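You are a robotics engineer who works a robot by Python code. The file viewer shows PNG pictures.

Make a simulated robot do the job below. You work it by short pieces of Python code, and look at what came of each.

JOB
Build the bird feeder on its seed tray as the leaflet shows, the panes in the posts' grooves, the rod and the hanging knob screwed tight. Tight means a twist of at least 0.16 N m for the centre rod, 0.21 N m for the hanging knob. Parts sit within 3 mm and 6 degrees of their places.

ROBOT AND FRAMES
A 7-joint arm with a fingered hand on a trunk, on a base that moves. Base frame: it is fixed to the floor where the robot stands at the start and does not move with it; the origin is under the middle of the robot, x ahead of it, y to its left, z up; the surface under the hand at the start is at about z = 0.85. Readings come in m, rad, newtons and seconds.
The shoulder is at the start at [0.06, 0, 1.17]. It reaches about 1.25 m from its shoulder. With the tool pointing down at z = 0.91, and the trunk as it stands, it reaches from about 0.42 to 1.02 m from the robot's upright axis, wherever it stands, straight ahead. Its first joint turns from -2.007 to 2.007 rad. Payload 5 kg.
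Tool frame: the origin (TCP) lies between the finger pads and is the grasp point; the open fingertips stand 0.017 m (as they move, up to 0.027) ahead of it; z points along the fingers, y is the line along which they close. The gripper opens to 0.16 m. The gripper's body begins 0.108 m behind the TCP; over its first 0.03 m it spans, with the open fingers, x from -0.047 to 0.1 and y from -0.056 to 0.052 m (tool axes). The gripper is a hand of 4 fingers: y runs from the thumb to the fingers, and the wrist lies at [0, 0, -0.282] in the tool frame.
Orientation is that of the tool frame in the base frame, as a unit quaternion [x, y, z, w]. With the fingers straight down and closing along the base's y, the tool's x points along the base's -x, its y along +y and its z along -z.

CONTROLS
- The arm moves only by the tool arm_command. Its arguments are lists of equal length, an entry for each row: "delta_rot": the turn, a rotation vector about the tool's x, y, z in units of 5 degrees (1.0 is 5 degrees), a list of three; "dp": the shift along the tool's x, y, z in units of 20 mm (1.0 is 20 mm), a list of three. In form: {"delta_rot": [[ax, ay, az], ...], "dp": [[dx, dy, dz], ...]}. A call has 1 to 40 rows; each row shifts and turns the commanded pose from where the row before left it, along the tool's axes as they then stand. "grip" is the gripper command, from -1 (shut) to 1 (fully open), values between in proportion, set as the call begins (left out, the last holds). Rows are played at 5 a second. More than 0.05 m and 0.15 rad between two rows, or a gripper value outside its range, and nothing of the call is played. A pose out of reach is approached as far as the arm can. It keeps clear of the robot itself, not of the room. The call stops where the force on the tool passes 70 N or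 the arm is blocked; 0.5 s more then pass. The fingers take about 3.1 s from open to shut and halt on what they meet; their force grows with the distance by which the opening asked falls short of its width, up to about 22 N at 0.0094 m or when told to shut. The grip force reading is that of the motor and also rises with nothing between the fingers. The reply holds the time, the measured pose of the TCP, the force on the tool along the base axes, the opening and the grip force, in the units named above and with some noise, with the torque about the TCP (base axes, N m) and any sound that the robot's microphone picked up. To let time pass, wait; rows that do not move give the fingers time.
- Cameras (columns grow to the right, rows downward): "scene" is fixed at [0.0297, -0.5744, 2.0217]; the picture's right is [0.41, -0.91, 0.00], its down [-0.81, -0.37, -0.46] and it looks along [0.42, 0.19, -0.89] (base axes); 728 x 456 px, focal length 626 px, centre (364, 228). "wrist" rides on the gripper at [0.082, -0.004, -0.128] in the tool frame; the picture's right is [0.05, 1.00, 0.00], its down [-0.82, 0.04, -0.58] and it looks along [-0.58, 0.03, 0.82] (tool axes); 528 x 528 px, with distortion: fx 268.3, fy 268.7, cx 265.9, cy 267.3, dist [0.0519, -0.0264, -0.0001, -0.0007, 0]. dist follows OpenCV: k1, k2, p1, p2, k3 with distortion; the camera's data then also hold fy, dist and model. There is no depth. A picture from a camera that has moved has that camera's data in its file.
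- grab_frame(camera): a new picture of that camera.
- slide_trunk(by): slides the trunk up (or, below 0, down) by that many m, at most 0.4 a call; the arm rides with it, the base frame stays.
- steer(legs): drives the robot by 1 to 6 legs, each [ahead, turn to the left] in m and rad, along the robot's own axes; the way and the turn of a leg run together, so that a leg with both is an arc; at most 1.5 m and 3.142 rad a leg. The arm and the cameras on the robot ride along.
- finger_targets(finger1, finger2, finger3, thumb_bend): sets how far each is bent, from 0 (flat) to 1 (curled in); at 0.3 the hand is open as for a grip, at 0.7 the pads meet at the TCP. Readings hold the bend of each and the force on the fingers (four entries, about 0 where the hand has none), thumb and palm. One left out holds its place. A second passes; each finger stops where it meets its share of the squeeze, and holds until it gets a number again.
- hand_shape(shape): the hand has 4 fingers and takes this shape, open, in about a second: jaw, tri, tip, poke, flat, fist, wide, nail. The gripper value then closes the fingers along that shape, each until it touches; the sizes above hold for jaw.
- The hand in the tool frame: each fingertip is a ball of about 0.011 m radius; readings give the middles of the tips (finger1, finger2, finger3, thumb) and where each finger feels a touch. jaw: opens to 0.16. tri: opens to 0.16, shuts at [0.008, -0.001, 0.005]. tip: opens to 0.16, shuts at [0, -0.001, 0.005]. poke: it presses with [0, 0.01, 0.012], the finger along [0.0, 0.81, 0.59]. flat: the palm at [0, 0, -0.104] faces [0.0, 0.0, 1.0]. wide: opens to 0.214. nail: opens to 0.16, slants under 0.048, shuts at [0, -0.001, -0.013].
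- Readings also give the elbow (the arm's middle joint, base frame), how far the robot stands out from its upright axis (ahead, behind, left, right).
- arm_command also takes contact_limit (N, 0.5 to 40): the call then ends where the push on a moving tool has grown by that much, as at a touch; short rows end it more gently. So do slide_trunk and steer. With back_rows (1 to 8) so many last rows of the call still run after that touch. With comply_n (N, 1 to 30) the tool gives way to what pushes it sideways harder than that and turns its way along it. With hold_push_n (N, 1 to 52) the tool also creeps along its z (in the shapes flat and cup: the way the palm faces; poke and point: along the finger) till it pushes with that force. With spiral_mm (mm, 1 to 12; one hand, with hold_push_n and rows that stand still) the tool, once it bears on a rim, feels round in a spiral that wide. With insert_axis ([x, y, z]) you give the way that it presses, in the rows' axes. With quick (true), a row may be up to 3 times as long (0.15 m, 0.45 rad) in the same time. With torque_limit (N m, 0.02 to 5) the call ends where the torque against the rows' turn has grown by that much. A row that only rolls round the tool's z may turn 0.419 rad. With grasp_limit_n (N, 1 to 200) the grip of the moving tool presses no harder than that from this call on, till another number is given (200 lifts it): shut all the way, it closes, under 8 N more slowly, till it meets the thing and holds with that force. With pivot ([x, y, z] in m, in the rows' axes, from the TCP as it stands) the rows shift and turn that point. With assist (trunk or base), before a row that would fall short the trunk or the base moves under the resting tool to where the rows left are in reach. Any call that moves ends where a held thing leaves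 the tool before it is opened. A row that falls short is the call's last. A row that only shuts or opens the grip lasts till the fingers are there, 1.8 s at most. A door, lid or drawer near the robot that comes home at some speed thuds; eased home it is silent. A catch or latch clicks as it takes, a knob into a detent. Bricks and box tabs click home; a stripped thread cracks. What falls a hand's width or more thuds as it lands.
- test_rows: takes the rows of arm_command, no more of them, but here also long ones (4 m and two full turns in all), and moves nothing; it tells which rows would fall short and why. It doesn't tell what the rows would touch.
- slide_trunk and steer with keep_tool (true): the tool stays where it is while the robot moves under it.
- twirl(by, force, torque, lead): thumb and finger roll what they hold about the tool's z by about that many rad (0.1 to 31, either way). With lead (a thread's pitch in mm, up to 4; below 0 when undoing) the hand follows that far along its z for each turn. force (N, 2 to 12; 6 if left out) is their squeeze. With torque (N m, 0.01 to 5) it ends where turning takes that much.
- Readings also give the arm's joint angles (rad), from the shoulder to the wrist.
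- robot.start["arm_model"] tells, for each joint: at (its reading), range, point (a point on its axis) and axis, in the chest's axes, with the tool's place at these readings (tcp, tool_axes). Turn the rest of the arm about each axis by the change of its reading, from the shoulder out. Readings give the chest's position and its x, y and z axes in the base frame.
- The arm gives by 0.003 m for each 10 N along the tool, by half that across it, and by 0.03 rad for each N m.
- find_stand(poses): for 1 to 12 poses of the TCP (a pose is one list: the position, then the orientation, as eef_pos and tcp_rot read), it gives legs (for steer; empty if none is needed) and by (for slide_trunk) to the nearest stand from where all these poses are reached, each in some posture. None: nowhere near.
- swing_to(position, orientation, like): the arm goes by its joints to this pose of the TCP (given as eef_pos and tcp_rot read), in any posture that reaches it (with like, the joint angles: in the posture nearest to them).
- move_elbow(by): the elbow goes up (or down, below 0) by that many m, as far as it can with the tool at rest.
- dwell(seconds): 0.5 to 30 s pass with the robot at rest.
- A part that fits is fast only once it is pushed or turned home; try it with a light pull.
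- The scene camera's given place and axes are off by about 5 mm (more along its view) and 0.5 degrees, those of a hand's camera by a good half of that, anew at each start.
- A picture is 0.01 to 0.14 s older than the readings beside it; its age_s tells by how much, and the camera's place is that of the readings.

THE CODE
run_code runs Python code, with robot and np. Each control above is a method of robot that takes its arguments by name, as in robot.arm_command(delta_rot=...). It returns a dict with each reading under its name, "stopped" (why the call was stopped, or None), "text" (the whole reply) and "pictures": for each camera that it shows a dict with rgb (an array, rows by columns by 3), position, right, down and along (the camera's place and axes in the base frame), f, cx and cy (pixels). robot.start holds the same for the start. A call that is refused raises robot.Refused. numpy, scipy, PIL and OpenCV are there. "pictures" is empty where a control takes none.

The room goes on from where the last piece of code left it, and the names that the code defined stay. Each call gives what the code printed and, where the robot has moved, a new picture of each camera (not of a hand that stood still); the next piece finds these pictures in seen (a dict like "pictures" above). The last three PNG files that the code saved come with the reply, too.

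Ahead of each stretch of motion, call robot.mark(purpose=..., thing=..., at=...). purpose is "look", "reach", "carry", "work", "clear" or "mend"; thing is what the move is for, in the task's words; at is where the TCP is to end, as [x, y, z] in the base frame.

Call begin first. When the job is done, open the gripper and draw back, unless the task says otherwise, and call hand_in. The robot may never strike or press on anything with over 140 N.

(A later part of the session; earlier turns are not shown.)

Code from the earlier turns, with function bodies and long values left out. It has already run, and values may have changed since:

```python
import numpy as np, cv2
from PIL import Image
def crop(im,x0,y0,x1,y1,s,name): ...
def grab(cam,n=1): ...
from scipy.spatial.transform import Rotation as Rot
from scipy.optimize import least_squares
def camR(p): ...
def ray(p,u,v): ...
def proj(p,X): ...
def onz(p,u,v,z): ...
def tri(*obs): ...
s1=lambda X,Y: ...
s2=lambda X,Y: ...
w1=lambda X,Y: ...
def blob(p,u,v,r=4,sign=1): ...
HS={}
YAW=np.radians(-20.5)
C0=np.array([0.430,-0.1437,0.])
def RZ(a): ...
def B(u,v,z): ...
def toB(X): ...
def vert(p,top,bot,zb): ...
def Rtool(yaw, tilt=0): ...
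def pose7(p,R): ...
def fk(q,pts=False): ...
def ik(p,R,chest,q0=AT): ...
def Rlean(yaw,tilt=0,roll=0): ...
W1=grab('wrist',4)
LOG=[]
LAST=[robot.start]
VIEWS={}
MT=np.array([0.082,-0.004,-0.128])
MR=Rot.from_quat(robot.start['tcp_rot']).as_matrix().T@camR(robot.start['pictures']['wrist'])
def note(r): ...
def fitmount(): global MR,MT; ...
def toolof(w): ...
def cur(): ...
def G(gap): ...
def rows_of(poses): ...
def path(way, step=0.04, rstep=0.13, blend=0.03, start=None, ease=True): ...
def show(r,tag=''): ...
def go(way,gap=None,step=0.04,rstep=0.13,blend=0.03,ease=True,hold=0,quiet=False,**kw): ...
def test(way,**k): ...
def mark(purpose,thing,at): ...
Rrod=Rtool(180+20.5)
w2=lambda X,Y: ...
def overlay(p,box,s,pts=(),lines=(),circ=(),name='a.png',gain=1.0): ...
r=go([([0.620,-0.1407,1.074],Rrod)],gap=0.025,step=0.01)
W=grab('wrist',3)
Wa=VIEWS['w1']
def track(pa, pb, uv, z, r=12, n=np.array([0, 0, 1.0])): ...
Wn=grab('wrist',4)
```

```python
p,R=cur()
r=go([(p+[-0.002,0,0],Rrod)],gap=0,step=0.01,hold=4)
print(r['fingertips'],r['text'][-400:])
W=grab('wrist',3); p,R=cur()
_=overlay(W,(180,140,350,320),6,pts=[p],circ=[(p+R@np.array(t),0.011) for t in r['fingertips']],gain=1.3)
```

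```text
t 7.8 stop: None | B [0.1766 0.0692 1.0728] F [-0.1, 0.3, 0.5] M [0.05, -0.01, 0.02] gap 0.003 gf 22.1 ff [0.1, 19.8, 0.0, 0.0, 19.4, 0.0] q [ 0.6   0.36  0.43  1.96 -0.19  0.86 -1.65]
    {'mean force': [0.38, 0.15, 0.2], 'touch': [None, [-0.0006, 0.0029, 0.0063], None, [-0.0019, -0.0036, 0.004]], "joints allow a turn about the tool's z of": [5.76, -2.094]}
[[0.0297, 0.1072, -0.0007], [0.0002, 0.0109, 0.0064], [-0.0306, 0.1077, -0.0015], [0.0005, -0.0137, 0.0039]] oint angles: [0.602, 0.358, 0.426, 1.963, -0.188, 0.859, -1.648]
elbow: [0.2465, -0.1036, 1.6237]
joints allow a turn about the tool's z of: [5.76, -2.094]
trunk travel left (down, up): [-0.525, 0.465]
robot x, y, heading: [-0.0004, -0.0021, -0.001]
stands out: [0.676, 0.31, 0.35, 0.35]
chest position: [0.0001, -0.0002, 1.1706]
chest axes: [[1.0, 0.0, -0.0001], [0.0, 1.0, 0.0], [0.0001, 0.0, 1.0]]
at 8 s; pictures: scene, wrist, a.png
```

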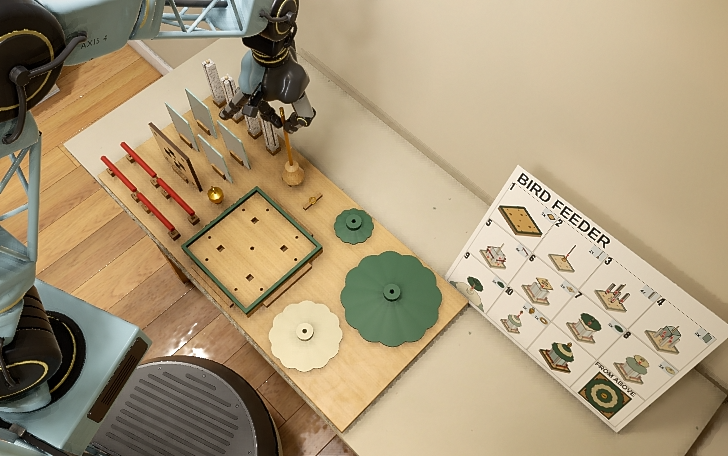

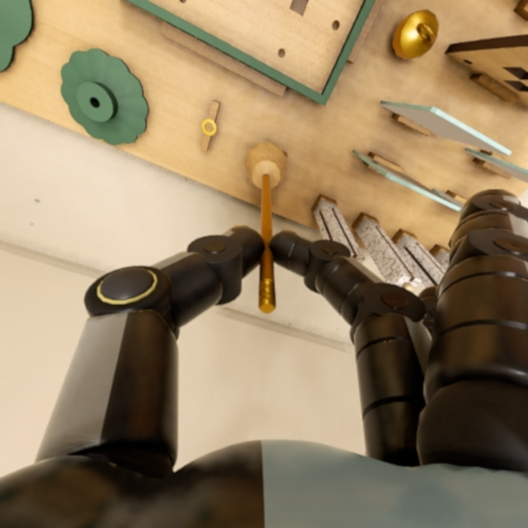

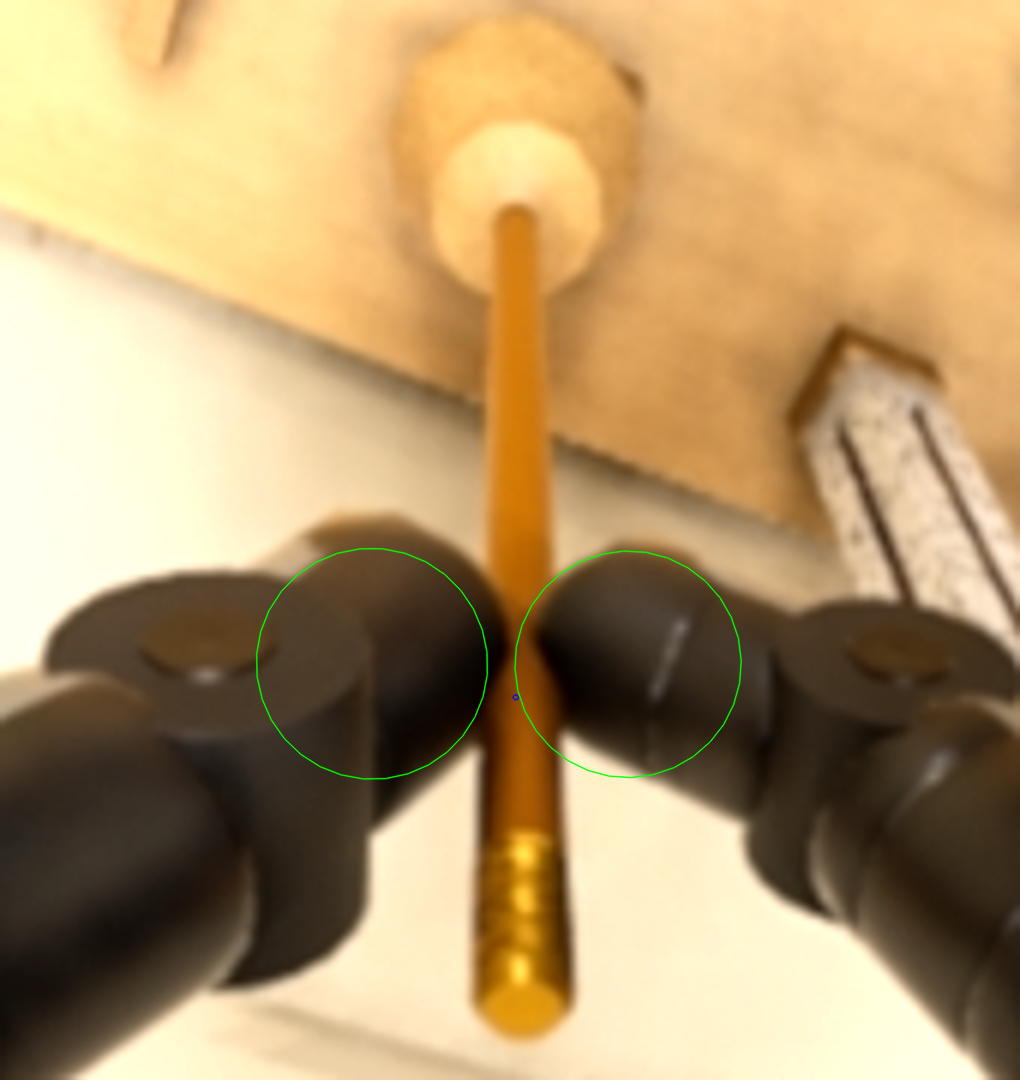

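```python
VIEWS['w3']=W; PG_rod=cur()
p,R=cur()
mark('carry','centre rod',[0.43,-0.1437,p[2]+0.045])
r=go([(p+[0,0,0.045],R)],step=0.012)
W=VIEWS['w4']=grab('wrist',3); S=VIEWS['s4']=grab('scene',2)
crop(W['rgb'],180,100,350,320,6,'a.png'); crop(S['rgb'],250,70,330,200,9,'b.png')
print(r['touch'])
```

```text
t 9.3 stop: None | B [0.1763 0.0692 1.118 ] F [0.1, 0.3, -1.1] M [0.01, -0.05, -0.05] gap 0.0026 gf 21.8 ff [0.0, 19.6, 0.0, 0.1, 19.2, 0.0] q [ 0.62  0.3   0.44  1.93 -0.15  0.94 -1.68]
    {'touch': [None, [-0.0012, 0.0034, 0.0054], None, [-0.0022, -0.0042, 0.0039]], "joints allow a turn about the tool's z of": [5.76, -2.094]}
[None, [-0.0012, 0.0034, 0.0054], None, [-0.0022, -0.0042, 0.0039]]
at 9 s; pictures: scene, wrist, a.png, b.png
```

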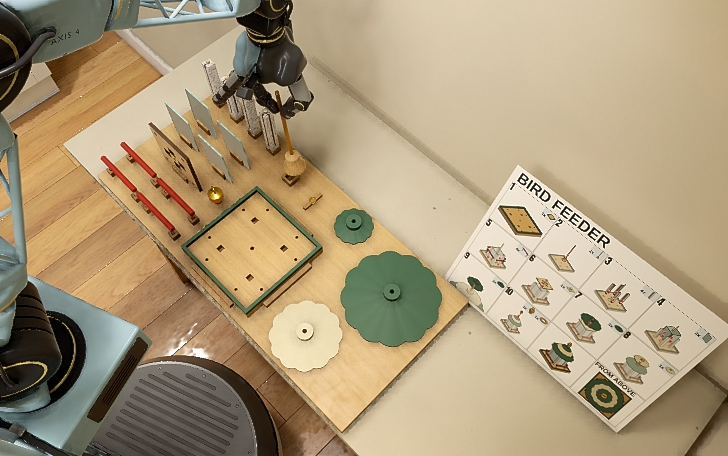

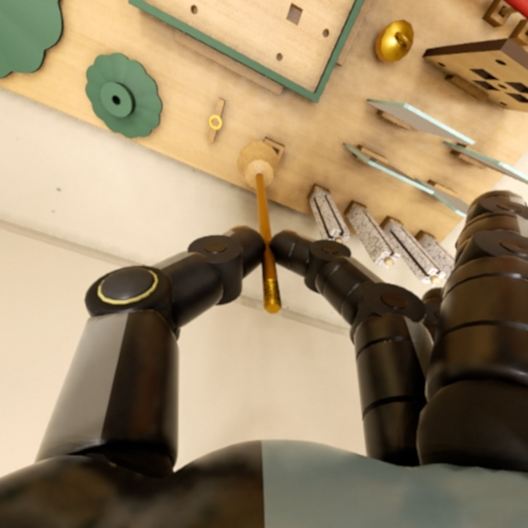

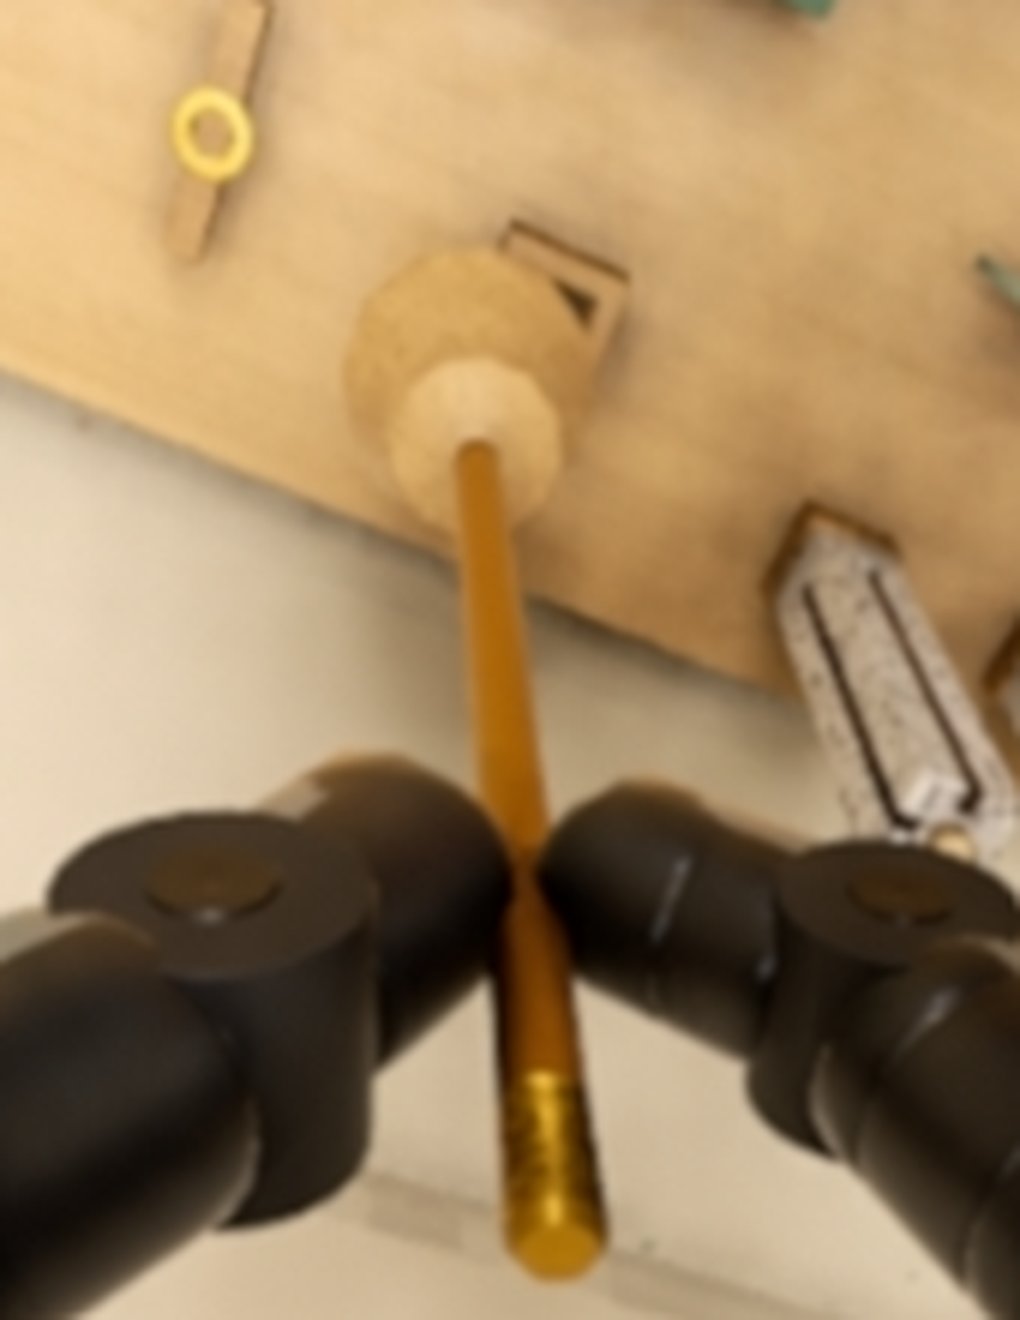

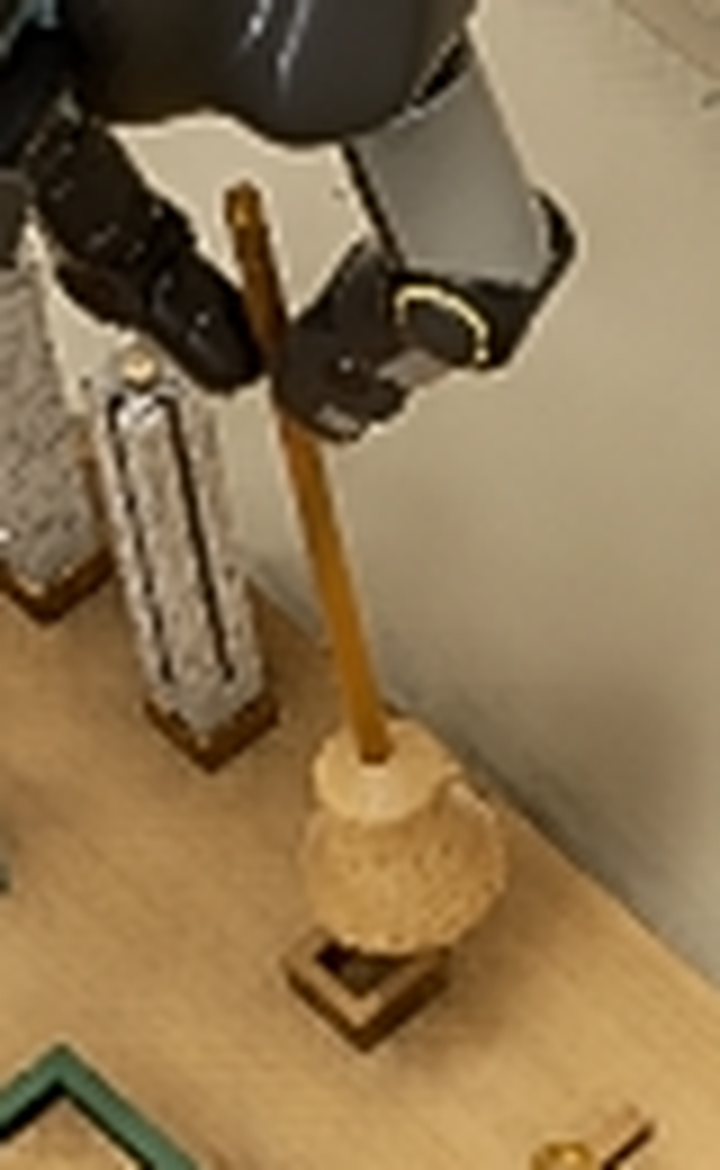

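```python
r=note(robot.steer(legs=[[-0.19,0]])); show(r); print(r['text'])
W=VIEWS['w5']=grab('wrist',4); S=VIEWS['s5']=grab('scene',3)
crop(W['rgb'],150,40,400,320,5,'a.png'); crop(S['rgb'],170,110,330,320,6,'b.png')
```

```text
t 11.1 stop: None | B [-0.004   0.0023  1.1174] F [-0.6, -0.5, -0.1] M [0.02, -0.04, 0.0] gap 0.0026 gf 21.9 ff [0.0, 19.6, 0.0, 0.1, 19.2, 0.0] q [ 0.62  0.3   0.44  1.92 -0.16  0.95 -1.68]
    {'touch': [None, [-0.0006, 0.003, 0.0056], None, [-0.0025, -0.0041, 0.004]]}
t: 11.1
eef_pos: [0.4281, -0.1407, 1.1181]
tcp_rot: [0.0, 1.0, 0.0, 0.0]
force: [-0.6, -0.5, -0.1]
moment: [0.02, -0.04, 0.0]
finger_gap: 0.0026
gripper_force: 21.9
shape: tip
bend: [0.14, 0.7, 0.14, 0.69]
finger forces: [0.0, 19.6, 0.0, 0.1, 19.2, 0.0]
fingertips: [[0.0294, 0.1088, -0.0027], [0.0, 0.0105, 0.0047], [-0.0303, 0.1099, -0.0032], [0.0005, -0.0137, 0.0039]]
touch: [-, [-0.0006, 0.003, 0.0056], -, [-0.0025, -0.0041, 0.004]]
joint angles: [0.618, 0.302, 0.438, 1.925, -0.155, 0.946, -1.677]
elbow: [0.0307, -0.0907, 1.6346]
trunk travel left (down, up): [-0.525, 0.465]
robot x, y, heading: [-0.1925, 0.0044, -0.004]
stands out: [0.674, 0.31, 0.35, 0.35]
chest position: [-0.1909, -0.0001, 1.1705]
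chest axes: [[1.0, 0.0, 0.0002], [0.0, 1.0, 0.0], [-0.0002, 0.0, 1.0]]
at 11 s; pictures: scene, wrist, a.png, b.png
```

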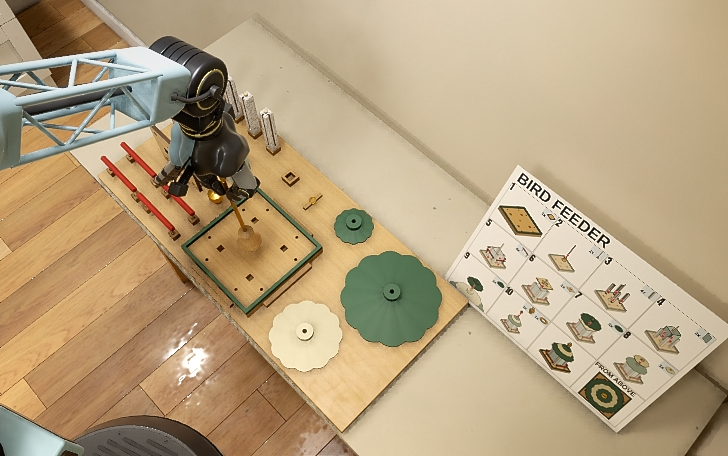

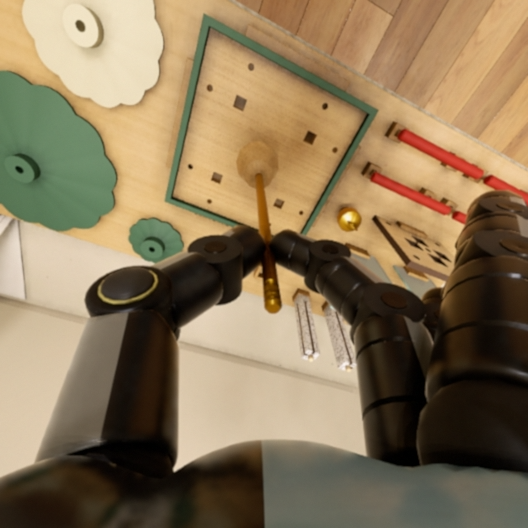

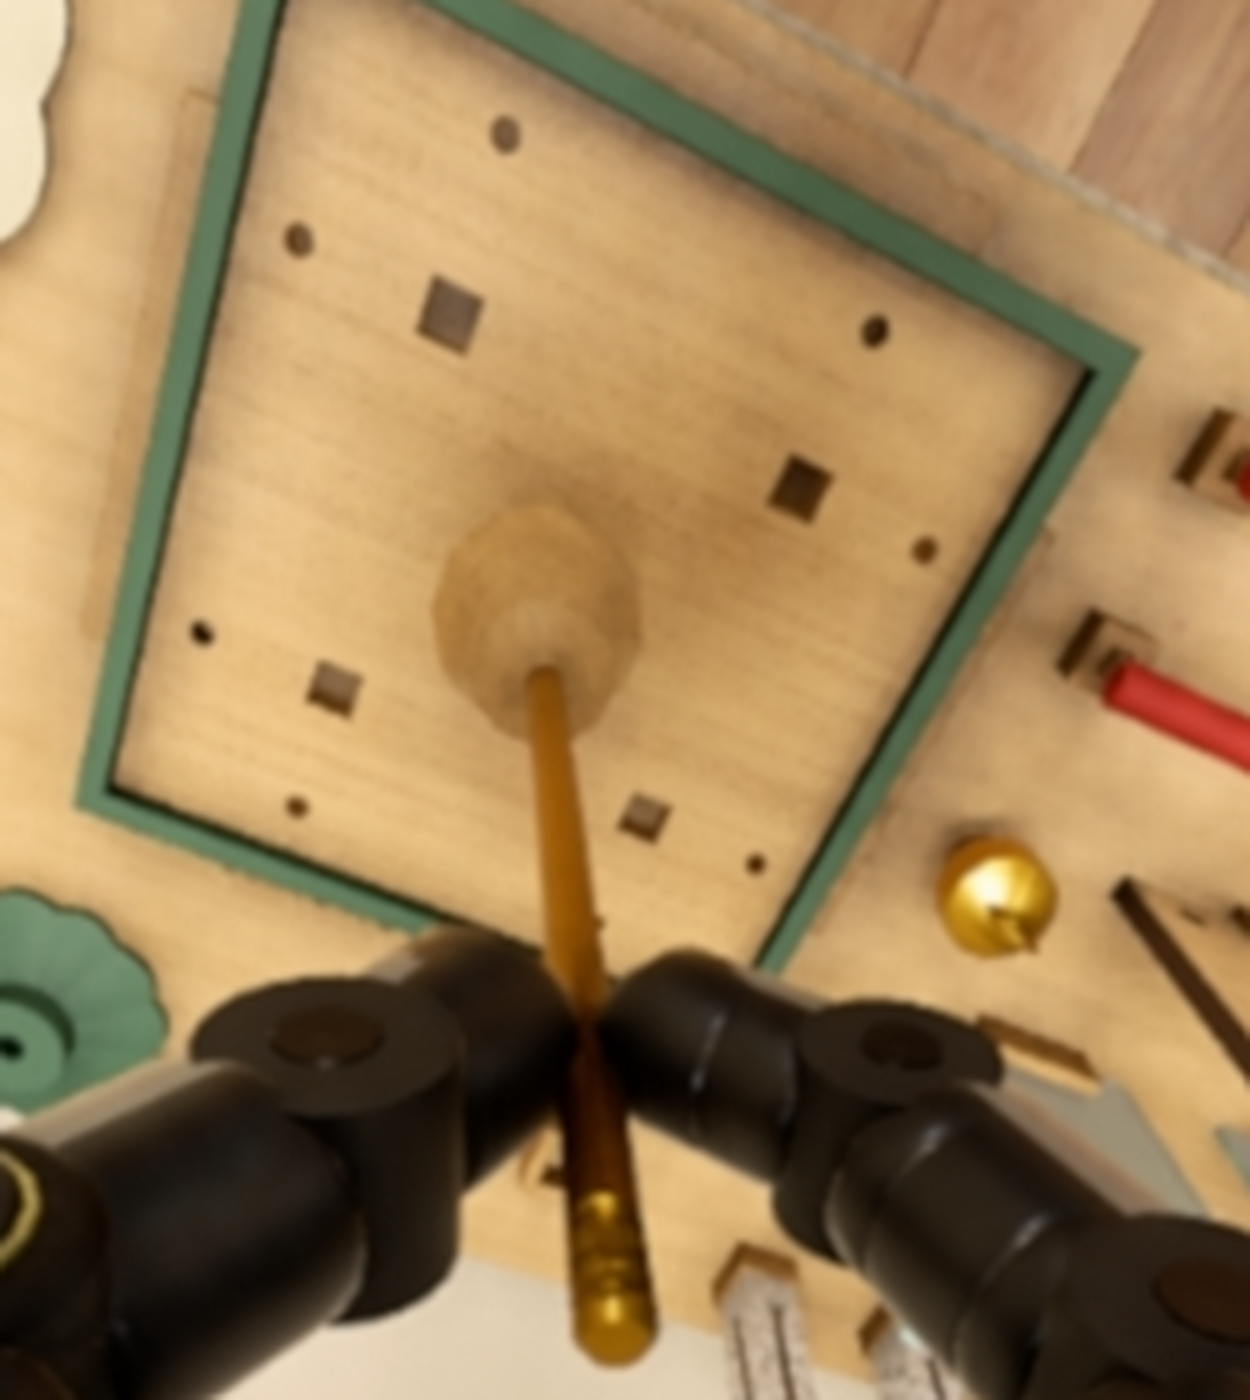

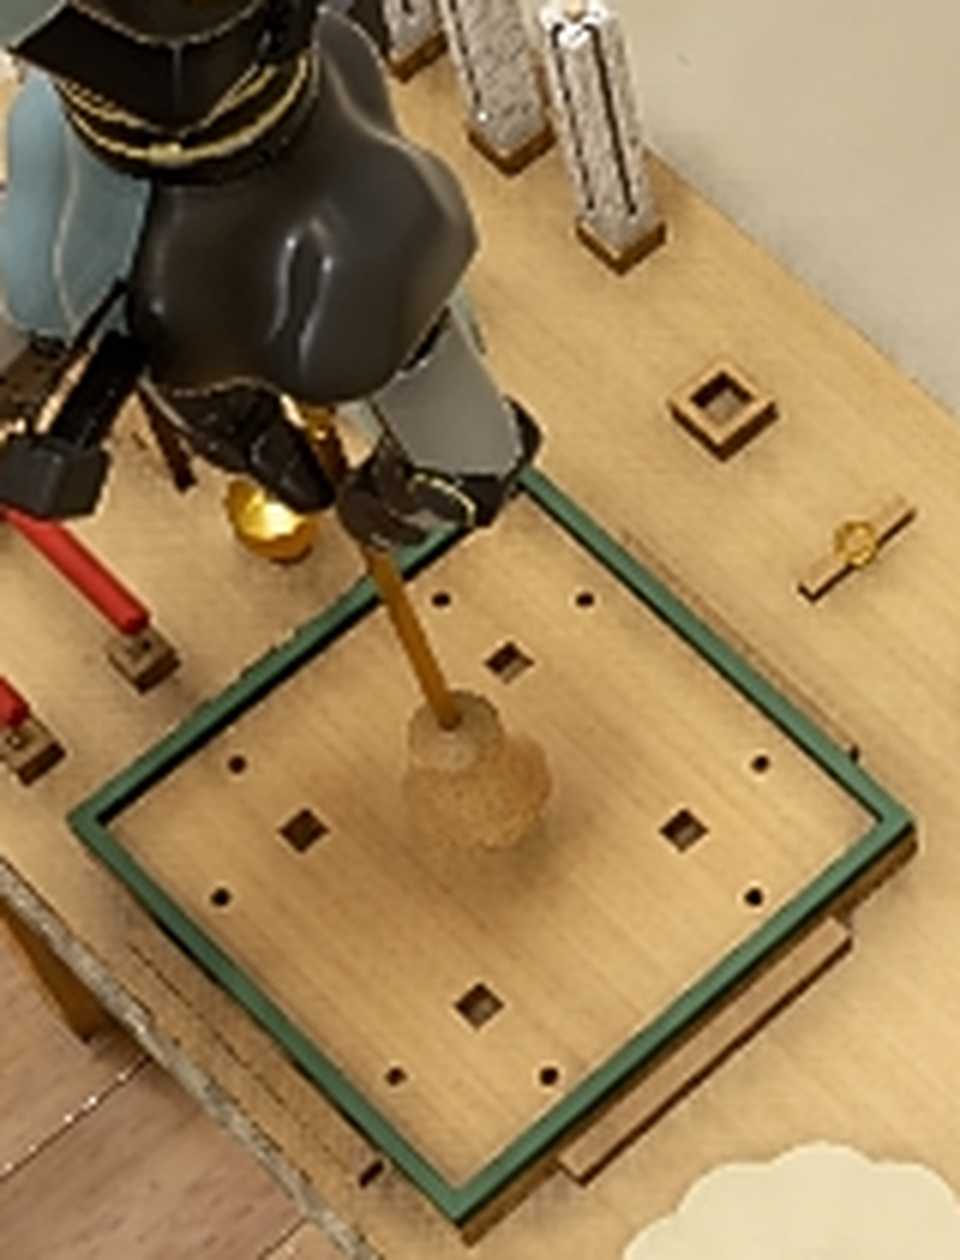

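```python
HN={'c':(0,0,0,0,0,0),'sA':(1,1,0,0,0,0)}
TR=dict(x=0.430,y=-0.1437,z=0.881,yaw=YAW,a=0.045,b=0.080,c=0.045)
def hole_uv(k,T):
    a,b,c=T['a'],T['b'],T['c']
    return {'c':(0,0),'sA':(a,a),'sB':(a,-a),'sC':(-a,-a),'sD':(-a,a),'p1':(c,b),'p2':(b,c),'p3':(b,-c),'p4':(c,-b),'p5':(-c,-b),'p6':(-b,-c),'p7':(-b,c),'p8':(-c,b)}[k]
def hole(k,T=None):
    T=T or TR; u,v=hole_uv(k,T); return np.array([T['x'],T['y'],T['z']])+RZ(T['yaw'])@np.array([u,v,0])
def patch(p,X,half,res=0.00025,e1=None,e2=None,color=False):
    e1=RZ(YAW)[:,0] if e1 is None else e1; e2=RZ(YAW)[:,1] if e2 is None else e2
    h1,h2=(half,half) if np.isscalar(half) else half
    g1=np.arange(-round(h1/res),round(h1/res)+1)*res; g2=np.arange(-round(h2/res),round(h2/res)+1)*res; aa,bb=np.meshgrid(g1,g2)
    P=X+aa.ravel()[:,None]*e1+bb.ravel()[:,None]*e2
    m=(proj(p,P)-0.5).astype(np.float32).reshape(len(g2),len(g1),2); src=p['f32'] if color else p['f32'].mean(2)
    return cv2.remap(src.astype(np.float32),m[...,0],m[...,1],cv2.INTER_CUBIC),aa,bb
def holefit(p,X,sq):
    half=0.012 if sq else 0.008; X=np.array(X)
    for it in range(4):
        I,aa,bb=patch(p,X,half); bg=np.median(np.r_[I[0],I[-1],I[:,0],I[:,-1]]); d=1-I/bg
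        core=d[np.hypot(aa,bb)<(0.005 if sq else 0.002)]; lev=max(0.1,np.percentile(core,25)*0.6)
        w=np.clip((d-lev*0.6)/(lev*0.8),0,1)*(np.maximum(abs(aa),abs(bb))<half*0.85)
        X=X+RZ(YAW)@np.array([(w*aa).sum(),(w*bb).sum(),0])/max(w.sum(),1e-6)
    return proj(p,X),np.sqrt(w.sum())*0.25
# corrected cameras
CW=np.zeros(6); CS=np.zeros(6)
def corr(p,c=None,e=np.zeros(6)):
    if p.get('corr'): p=p['raw']
    c=(CW if 'dist' in p else CS) if c is None else c
    R=camR(p); pos=np.array(p['position'],float)
    pos=pos+R@c[:3]; R=R@Rot.from_rotvec(c[3:]).as_matrix()
    E=Rot.from_rotvec(e[3:]).as_matrix(); pos=pos+e[:3]; R=E@R
    q=dict(p); q.update(position=pos,right=R[:,0],down=R[:,1],along=R[:,2],corr=True,raw=p); return q
OBS=[]  # (view, name, uv, sigma)
def addholes(vn,keys):
    p=VIEWS[vn]
    for k in keys:
        uv,sz=holefit(corr(p),hole(k),k[0]=='s'); OBS.append((vn,k,uv,0.3 if 'dist' in p else 0.2)); print(vn,k,np.round(uv,1),round(sz,1),np.round(uv-proj(corr(p),hole(k)),1),end=' | ')
    print()
addholes('s0',list(HS)); addholes('w5',['sA','sB','sC','sD','p1','p3','p4','p5','p6','p7','p8']); addholes('w4',['sA','p1','p2','p3']); addholes('w2',['p1','p2']); addholes('w1',['p1','p2']);addholes('w3',['p1','p2'])
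OBS+=[('w0','p2',np.array(w1(643,48)),0.4)]
FREE={'washer':[0.586,-0.203,0.871],'cornerA':[0.5587,-0.0841,0.887],'roof3':[0.5685,-0.307,0.89],'rodtop0':[0.619,-0.14,1.113],'G3R':[0.6,-0.04,0.973],'G4R':[0.55,-0.02,0.973],'G3L':[0.625,0.03,0.973]}
for vn,k,uv in [('w0','washer',w1(276,409)),('s0','washer',s1(1335,965)),('w1','washer',w2(353,424)),('w4','washer',(180+212/6,100+134/6)),('w0','cornerA',w1(822,291)),('w1','cornerA',w2(763,345)),
  ('w0','rodtop0',(280+286/2.5,90+315/2.5)),('w1','rodtop0',w2(522,1033)),('w2','rodtop0',(180+519/6,140+970/6)),('s0','rodtop0',(255+128/5,95+71/5)),
  ('s0','G3R',s1(908,606)),('w0','G3R',w1(1150,570)),('s0','G3L',s1(768,484)),('w0','G3L',w1(1447,741)),('s0','G4R',s1(795,700)),('w0','G4R',w1(1382,255)),('w1','G4R',w2(1137,350)),('w1','G3R',w2(978,591))]:
    OBS.append((vn,k,np.array(uv),0.6))
for vn in ['w0','w1','w2','w4','s0']:
    uv=blob(VIEWS[vn],*proj(VIEWS[vn],FREE['roof3']),r=6 if vn[0]=='w' else 3); OBS.append((vn,'roof3',np.array(uv),0.5))
PINCH=np.array([0,-0.002,0.005])
def camtool(c):  # camera expressed in the tool frame
    p=dict(VIEWS['w0']); p.update(position=MT,right=MR[:,0],down=MR[:,1],along=MR[:,2]); return corr(p,c)
fitmount(); PINCH_UV=proj(camtool(np.zeros(6)),PINCH)+[4.1,-2.7]
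EV={}
def BA(verbose=True):
    global CW,CS
    vs=sorted({o[0] for o in OBS if o[0][0]=='w'}); fs=[k for k in FREE if sum(o[1]==k for o in OBS)>=2]; tk=list(TR)
    x0=np.r_[CW,CS,[TR[k] for k in tk],np.concatenate([EV.get(v,np.zeros(6)) for v in vs]),np.concatenate([FREE[k] for k in fs])]
    def un(x):
        T=dict(zip(tk,x[12:19])); E={v:x[19+6*i:25+6*i] for i,v in enumerate(vs)}; o=19+6*len(vs); F={k:x[o+3*i:o+3*i+3] for i,k in enumerate(fs)}; return x[:6],x[6:12],T,E,F
    byv={}
    for o in OBS:
        if o[1] in FREE and o[1] not in fs: continue
        byv.setdefault(o[0],[]).append(o)
    def f(x,ret=False):
        cw,cs,T,E,F=un(x); out=[];det=[]
        for v,os_ in byv.items():
            p=corr(VIEWS[v],cw,E[v]) if v[0]=='w' else corr(VIEWS[v],cs)
            pr=np.atleast_2d(proj(p,[F[o[1]] if o[1] in F else hole(o[1],T) for o in os_]))
            for o,q in zip(os_,pr): out.append((q-o[2])/o[3]); det.append((v,o[1],q-o[2]))
        if ret: return det
        out+=[cw/np.array([.003]*3+[.005]*3),cs/np.array([.005,.005,.01]+[.009]*3),(proj(camtool(cw),PINCH)-PINCH_UV)/1.0]+[E[v]/np.array([.0006]*3+[.002]*3) for v in vs]
        return np.concatenate(out)
    s=least_squares(f,x0,x_scale=0.001,loss='soft_l1',f_scale=2)
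    CW,CS,T,E,F=un(s.x); TR.update(T); EV.update(E); FREE.update(F)
    sd=np.sqrt(np.diag(np.linalg.inv(s.jac.T@s.jac)))
    if verbose:
        print('CW',CW,sd[:6]);print('CS',CS);print({k:round(v,4) for k,v in TR.items()},np.degrees(TR['yaw']),sd[12:19]); print({k:np.round(v,4) for k,v in F.items()})
        print('bad',[(a,b,np.round(c,1)) for a,b,c in f(s.x,True) if np.linalg.norm(c)>0.9]); print({k:np.round(v*1000,1) for k,v in E.items()})
BA()
```

```text
s0 c [252.2 248.4] 6.2 [0.2 0.2] | s0 sA [254.8 220.4] 11.8 [0.2 0.1] | s0 sB [283.9 248.4] 11.7 [0.3 0.2] | s0 sC [249.8 277.6] 11.9 [0.4 0.2] | s0 sD [220.5 248.4] 12.1 [0.1 0.2] | s0 p1 [243.5 210. ] 4.8 [-0.1  0.2] | s0 p2 [267.6 210. ] 4.7 [0.1 0.2] | s0 p3 [296.8 237.3] 4.8 [0.3 0.1] | s0 p4 [295.7 259.6] 4.9 [0.5 0.2] | s0 p5 [261.5 289.4] 4.8 [0.5 0.3] | s0 p6 [235.9 289.4] 4.7 [0.3 0.4] | s0 p7 [206.8 259.6] 4.9 [0.1 0.3] | s0 p8 [209.5 237.4] 4.8 [-0.   0.3] | 
w5 sA [278.9 203.9] 12.2 [-1.   2.1] | w5 sB [216.8 178.1] 12.2 [-1.9  2.4] | w5 sC [239.9 103.3] 12.1 [-2.5  1.5] | w5 sD [310.  137.8] 11.4 [-1.4  1.1] | w5 p1 [301.2 212.9] 4.8 [-0.7  1.8] | w5 p3 [209.4 201.6] 5.1 [-1.8  2.5] | w5 p4 [190.3 166.8] 4.8 [-2.4  2.3] | w5 p5 [209.6  88.1] 5.3 [-3.1  1.5] | w5 p6 [253.9  59.5] 7.6 [ 0.1 -6.5] | w5 p7 [325.1 106.4] 5.1 [-1.3  0.8] | w5 p8 [335.1 150.2] 5.0 [-0.8  1.2] | 
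w4 sA [294.3   9.9] 14.4 [-2.2 -2.7] | w4 p1 [326.1  33.1] 5.4 [-1.2  1.6] | w4 p2 [279.4  56.9] 5.4 [-1.8  2.2] | w4 p3 [193.6  -0.4] 9.9 [-3.9 -7.5] | 
w2 p1 [335.7  24.5] 5.5 [-0.5  1.4] | w2 p2 [281.6  52.2] 5.5 [-1.3  2.1] | 
w1 p1 [327.4  16.8] 5.6 [-0.3 -0.8] | w1 p2 [272.9  45.2] 5.6 [-1.5  0.2] | 
w3 p1 [336.   25.2] 5.4 [-0.2  0.4] | w3 p2 [281.6  53. ] 5.6 [-1.3  1.3] | 
CW [-0.0033  0.0011  0.0006 -0.0025  0.0062  0.0041] [0.0008 0.0008 0.0029 0.0035 0.0037 0.0036]
CS [-0.0013 -0.0013 -0.0041  0.0026  0.0033  0.0005]
{'x': np.float64(0.433), 'y': np.float64(-0.1463), 'z': np.float64(0.8874), 'yaw': np.float64(-0.3565), 'a': np.float64(0.0449), 'b': np.float64(0.0803), 'c': np.float64(0.0451)} -20.4232261938976 [0.0018 0.0012 0.0031 0.0035 0.0002 0.0003 0.0002]
{'washer': array([ 0.5886, -0.2035,  0.8761]), 'cornerA': array([ 0.561 , -0.0866,  0.8956]), 'roof3': array([ 0.5717, -0.3075,  0.8931]), 'rodtop0': array([ 0.6201, -0.1422,  1.1147]), 'G3R': array([ 0.6007, -0.0444,  0.9794]), 'G4R': array([ 0.554 , -0.0256,  0.9764]), 'G3L': array([0.6264, 0.0253, 0.9806])}
bad [('s0', 'G3R', array([0.1, 1. ])), ('w5', 'p6', array([-2.4,  6.9])), ('w4', 'sA', array([0.3, 2.6])), ('w4', 'p2', array([-0.2, -1. ])), ('w4', 'p3', array([-0.1,  7.7]))]
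{'w0': array([-0.2,  0.2,  0.4,  1.5, -0.6,  0.3]), 'w1': array([ 0.6, -0. , -0.2, -0.4, -0.5,  0.3]), 'w2': array([-0.3, -0.1, -0.1, -0.2,  0.8,  1. ]), 'w3': array([ 0. , -0.1, -0.1, -0.4, -0.1, -0.2]), 'w4': array([-0.1,  0.1, -0.3,  0.5,  0.2,  1. ]), 'w5': array([-0. , -0.1,  0.3,  0.2, -0.1, -2.6])}
at 11 s; pictures: none, as the robot has not moved
```

```python
def cam(vn): return corr(VIEWS[vn],None,EV.get(vn,np.zeros(6)))
def addholes(vn,keys,quiet=False):
    global OBS
    p=cam(vn); OBS[:]=[o for o in OBS if not(o[0]==vn and o[1] in keys)]
    for k in keys:
        uv,sz=holefit(p,hole(k),k[0]=='s'); d=uv-proj(p,hole(k))
        ok=(10.8<sz<13) if k[0]=='s' else (4.3<sz<6.6)
        if ok: OBS.append((vn,k,uv,0.3 if 'dist' in p else 0.2))
        if not quiet: print(vn,k,round(sz,1),np.round(d,1),'' if ok else 'BAD',end=' | ')
    if not quiet: print()
OBS[:]=[o for o in OBS if (o[0],o[1]) not in [('w4','sA'),('w4','p3'),('w5','p6')]]
addholes('w5',['sA','sB','sC','sD','p1','p3','p4','p5','p6','p7','p8']); addholes('w4',['p1','p2']); addholes('w1',['p2'])
OBS[:]=[o for o in OBS if (o[0],o[1])!=('w1','p1')]+[('w1','p1',np.array(w2(795,58)),0.4)]
BA()
Wc,Sc=cam('w5'),cam('s0')
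w5=lambda X,Y:(150+X/5,40+Y/5); s5=lambda X,Y:(170+X/6,110+Y/6)
apex=tri((Wc,*w5(543,678)),(Sc,*s5(451,720))); top=tri((Wc,*w5(616,1330)),(Sc,*s5(316,412)))
print(apex,top)
print('orig apex',tri((cam('w1'),*w2(556,593)),(cam('w0'),280+107/2.5,90+122/2.5),(Sc,255+180/5,95+(720-375)/5)))
print('holder',[onz(Sc,*s5(723,407),z) for z in (0.875,0.88)], 'tool',cur())
```

```text
w5 sA 12.0 [0.1 0.3]  | w5 sB 12.0 [-0.1  0.3]  | w5 sC 11.9 [-0.3  0.1]  | w5 sD 11.3 [-0.1 -0.3]  | w5 p1 4.8 [-0.  -0.1]  | w5 p3 5.0 [ 0.2 -0. ]  | w5 p4 4.8 [0.3 0. ]  | w5 p5 5.2 [-0.1  0.5]  | w5 p6 5.3 [-0.3  0.5]  | w5 p7 5.0 [-0.4  0.1]  | w5 p8 5.0 [-0.2 -0. ]  | 
w4 p1 5.4 [-0.1  0.8]  | w4 p2 5.3 [0.2 1. ]  | 
w1 p2 5.5 [0.  0.2]  | 
CW [-0.0025  0.0013  0.0005 -0.0008  0.001   0.002 ] [0.0008 0.0008 0.0029 0.0035 0.0033 0.0034]
CS [-0.0001 -0.0019 -0.0042  0.0023  0.0032 -0.0035]
{'x': np.float64(0.433), 'y': np.float64(-0.1475), 'z': np.float64(0.8864), 'yaw': np.float64(-0.3522), 'a': np.float64(0.0451), 'b': np.float64(0.0802), 'c': np.float64(0.0451)} -20.180031496245093 [0.0018 0.0011 0.0031 0.0033 0.0002 0.0003 0.0002]
{'washer': array([ 0.5881, -0.2047,  0.8765]), 'cornerA': array([ 0.5609, -0.0873,  0.8942]), 'roof3': array([ 0.5711, -0.3087,  0.8941]), 'rodtop0': array([ 0.6204, -0.1421,  1.1145]), 'G3R': array([ 0.601 , -0.0444,  0.9776]), 'G4R': array([ 0.5542, -0.0254,  0.9744]), 'G3L': array([0.6272, 0.0265, 0.9774])}
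bad [('s0', 'G3R', array([0.2, 0.9]))]
{'w0': array([-0.1,  0.2,  0.4,  1.2, -0.6, -0.6]), 'w1': array([ 0.6, -0. , -0.3, -0.4, -0.8, -0.4]), 'w2': array([-0.3, -0.2, -0.1, -0.3,  0.7,  0.7]), 'w3': array([ 0.1, -0.1, -0.1, -0.5, -0.3,  0.3]), 'w4': array([-0.3,  0.1, -0. ,  0.4,  1.3,  0.2]), 'w5': array([ 0. ,  0. ,  0.1,  0. , -0.2, -0.2])}
(array([ 0.4282, -0.1498,  0.9754]), [0.0011846203129495052, 0.0011846203129496557]) (array([ 0.4297, -0.1404,  1.1547]), [0.002043143463590804, 0.0020431434635906943])
orig apex (array([ 0.6209, -0.1414,  0.9299]), [0.0016151613940727644, 0.001105477996400003, 0.0005467376829946983])
holder [array([ 0.6192, -0.1353,  0.875 ]), array([ 0.6166, -0.1372,  0.88  ])] tool (array([ 0.427 , -0.1404,  1.1172]), array([[-1.    , -0.0004,  0.0018],
       [-0.0004,  1.    , -0.0006],
       [-0.0018, -0.0006, -1.    ]]))
at 11 s; pictures: none, as the robot has not moved
```

```python
def setframe():
    global C0,YAW
    C0=np.array([TR['x'],TR['y'],0.]); YAW=TR['yaw']
setframe()
def rot_between(a,b):
    a=a/np.linalg.norm(a); b=b/np.linalg.norm(b); c=np.cross(a,b); s=np.linalg.norm(c)
    return Rot.from_rotvec(c/max(s,1e-12)*np.arctan2(s,a@b)).as_matrix()
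p,R=cur()
pinch=p+R@np.array([-0.0015,-0.0007,0.005]); ap=onz(Wc,*w5(543,678),0.975); tp=onz(Wc,*w5(616,1330),1.1595)
print(pinch,ap,tp,(ap-pinch)/np.linalg.norm(ap-pinch),(ap-tp)/np.linalg.norm(ap-tp))
d=(ap-pinch)/np.linalg.norm(ap-pinch)
Q=rot_between(d,np.array([0,0,-1.])); Rn=Q@R
off=Q@(pinch-p); pn=np.array([TR['x'],TR['y'],pinch[2]-0.014])-off
print(pn,Rot.from_matrix(Q).as_rotvec(degrees=True))
mark('carry','centre rod',pn)
r=go([(pn,Rn)],step=0.008,rstep=0.03)
W=VIEWS['w6']=grab('wrist',4); S=grab('scene',3)
addholes('w6',['sA','sB','sC','sD','p1','p3','p4','p5','p6','p7','p8']); BA(False); Wc=cam('w6'); Sc=corr(S)
L=[[hole('c'),hole('c')+[0,0,0.075],hole('c')+[0,0,0.26]]]+[[hole('c')+[rad*np.cos(t),rad*np.sin(t),h] for t in np.linspace(0,2*np.pi,25)] for rad,h in [(0.022,0.03),(0.0125,0.07)]]
_=overlay(Wc,(200,90,340,320),6,lines=L); _=overlay(Sc,(205,160,300,280),10,lines=L,name='b.png')
```

```text
[ 0.4285 -0.1411  1.1122] [ 0.4271 -0.1496  0.975 ] [ 0.4273 -0.1394  1.1595] [-0.01   -0.0616 -0.998 ] [-0.0009 -0.0551 -0.9985]
[ 0.4314 -0.1471  1.1032] [ 3.5331 -0.5706  0.    ]
 t 12.5 stop: None | B [0.0012 0.0009 1.1046] F [0.0, 0.0, -0.8] M [-0.02, 0.03, -0.02] gap 0.0026 gf 22.2 ff [0.0, 19.5, 0.1, 0.0, 19.3, 0.0] q [ 0.66  0.33  0.45  1.92 -0.1   0.92 -1.74]
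    {'touch': [None, [-0.0016, 0.0033, 0.006], None, [-0.0027, -0.0041, 0.0043]], "joints allow a turn about the tool's z of": [5.76, -2.094]}
w6 sA 12.1 [-0.1  1.5]  | w6 sB 12.2 [0.  1.5]  | w6 sC 11.9 [-0.   1.7]  | w6 sD 11.8 [0.1 1.5]  | w6 p1 4.8 [0.  1.5]  | w6 p3 4.9 [0.  1.4]  | w6 p4 4.9 [-0.1  1.5]  | w6 p5 5.3 [-0.   1.6]  | w6 p6 5.3 [0.1 1.8]  | w6 p7 5.3 [0.2 2. ]  | w6 p8 5.0 [0.2 1.7]  |
at 13 s; pictures: scene, wrist, a.png, b.png
```

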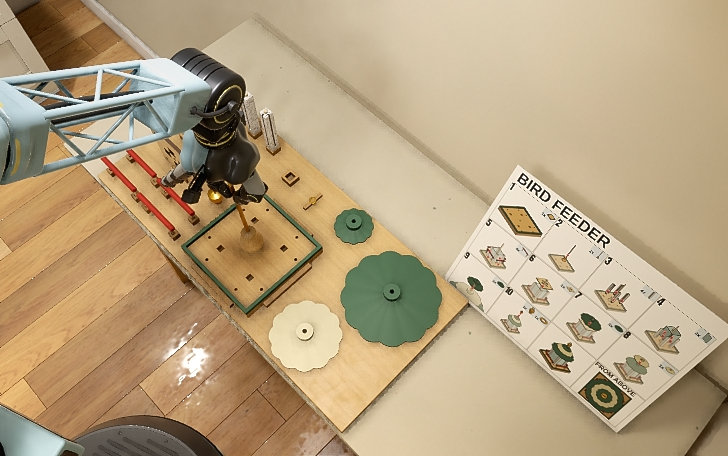

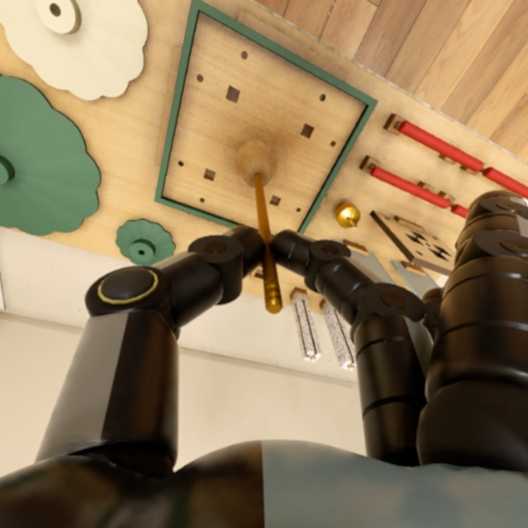

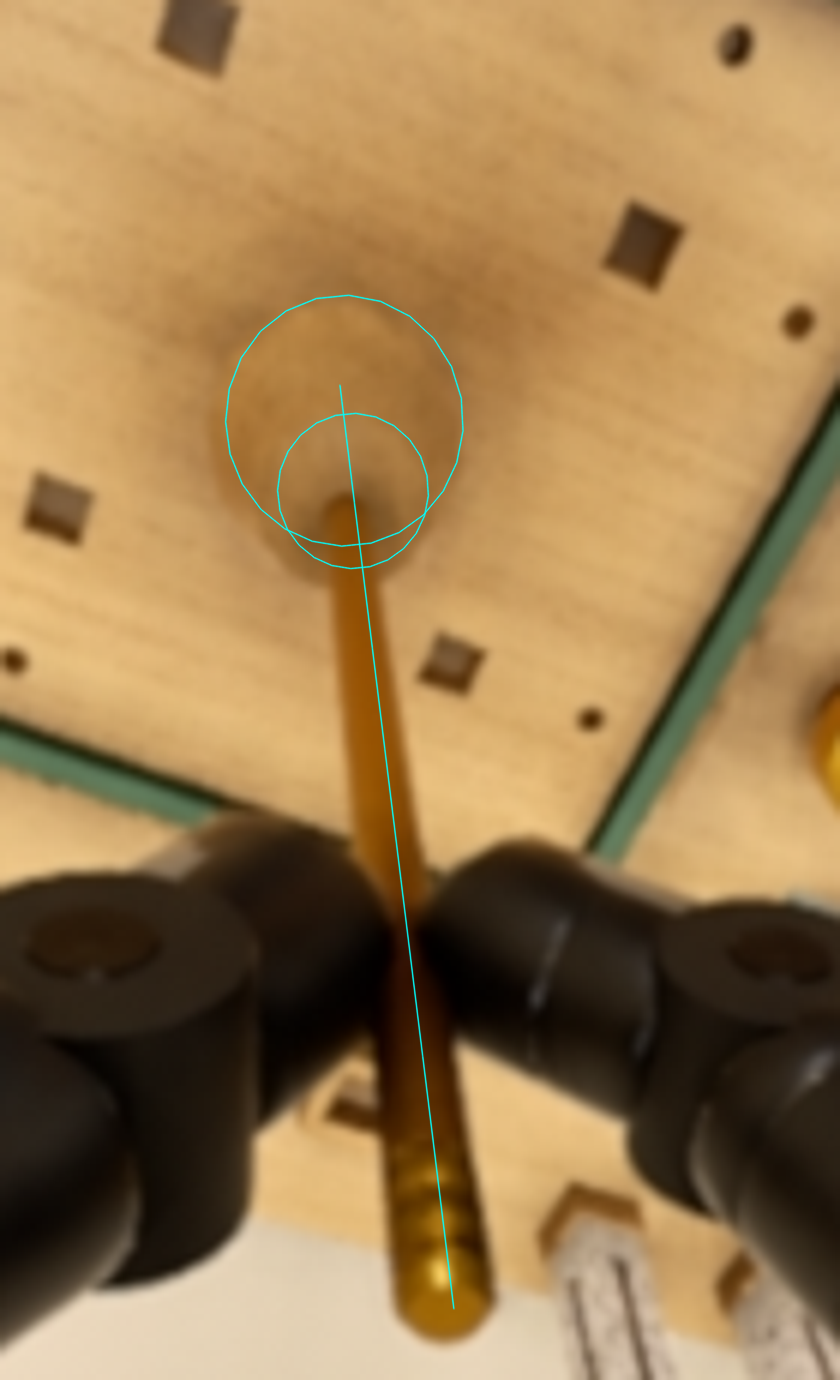

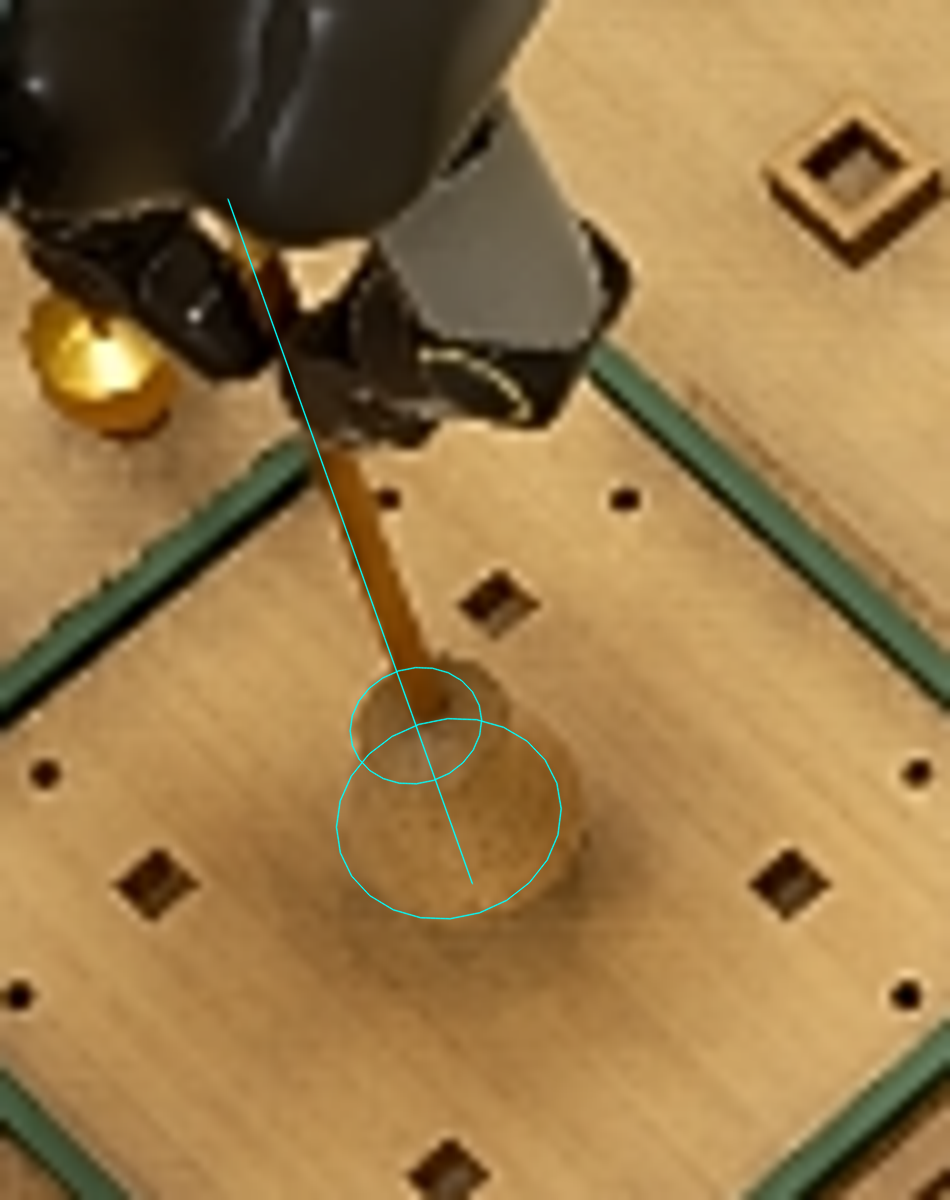

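```python
Sc=corr(S); VIEWS['s6']=S
print(tri((Wc,200+346/6,90+510/6),(Sc,205+430/10,160+703/10)), hole('c'), CW)
def rodline(p,zs,c,half=0.012):
    # sideways offset of the brass rod from the vertical through c, seen from p
    d=(c-p['position']); e=np.cross([0,0,1.],d); e/=np.linalg.norm(e); out=[]
    for z in zs:
        I,aa,bb=patch(p,np.array([c[0],c[1],z]),(half,0.005),0.0002,e,np.array([0,0,1.]),color=True)
        s=(I[...,2]/I[...,0]).mean(0); bg=np.minimum(np.median(s[:15]),np.median(s[-15:])); w=np.clip((bg-s)/(bg-s.min())-0.3,0,0.4)
        out.append((w*aa[0]).sum()/w.sum())
    return e,np.array(out)
print(rodline(Wc,[0.99,1.01,1.03,1.05],hole('c'),0.008)); print(rodline(Sc,[0.99,1.01,1.03],hole('c')))
I,_,_=patch(Sc,hole('c')+[0,0,0.035],0.04,0.0001,color=True); J,_,_=patch(Wc,hole('c')+[0,0,0.035],0.04,0.0001,color=True)
for K in (I,J):
    cv2.circle(K,(400,400),220,(0,255,255),1); cv2.drawMarker(K,(400,400),(0,255,255))
Image.fromarray(np.clip(np.hstack([I,J])*1.2,0,255).astype(np.uint8)).save('a.png')
```

```text
(array([ 0.4357, -0.1492,  0.9621]), [0.0011068089297728869, 0.0011068089297726427]) [ 0.433  -0.1477  0.8883] [-0.0025  0.0015  0.0002  0.      0.0007  0.0016]
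(array([-0.1589,  0.9873,  0.    ]), array([-0.0014, -0.0014, -0.0013, -0.0011]))
(array([-0.7267,  0.687 ,  0.    ]), array([-0.0028, -0.0026, -0.0024]))
at 13 s; pictures: a.png
```

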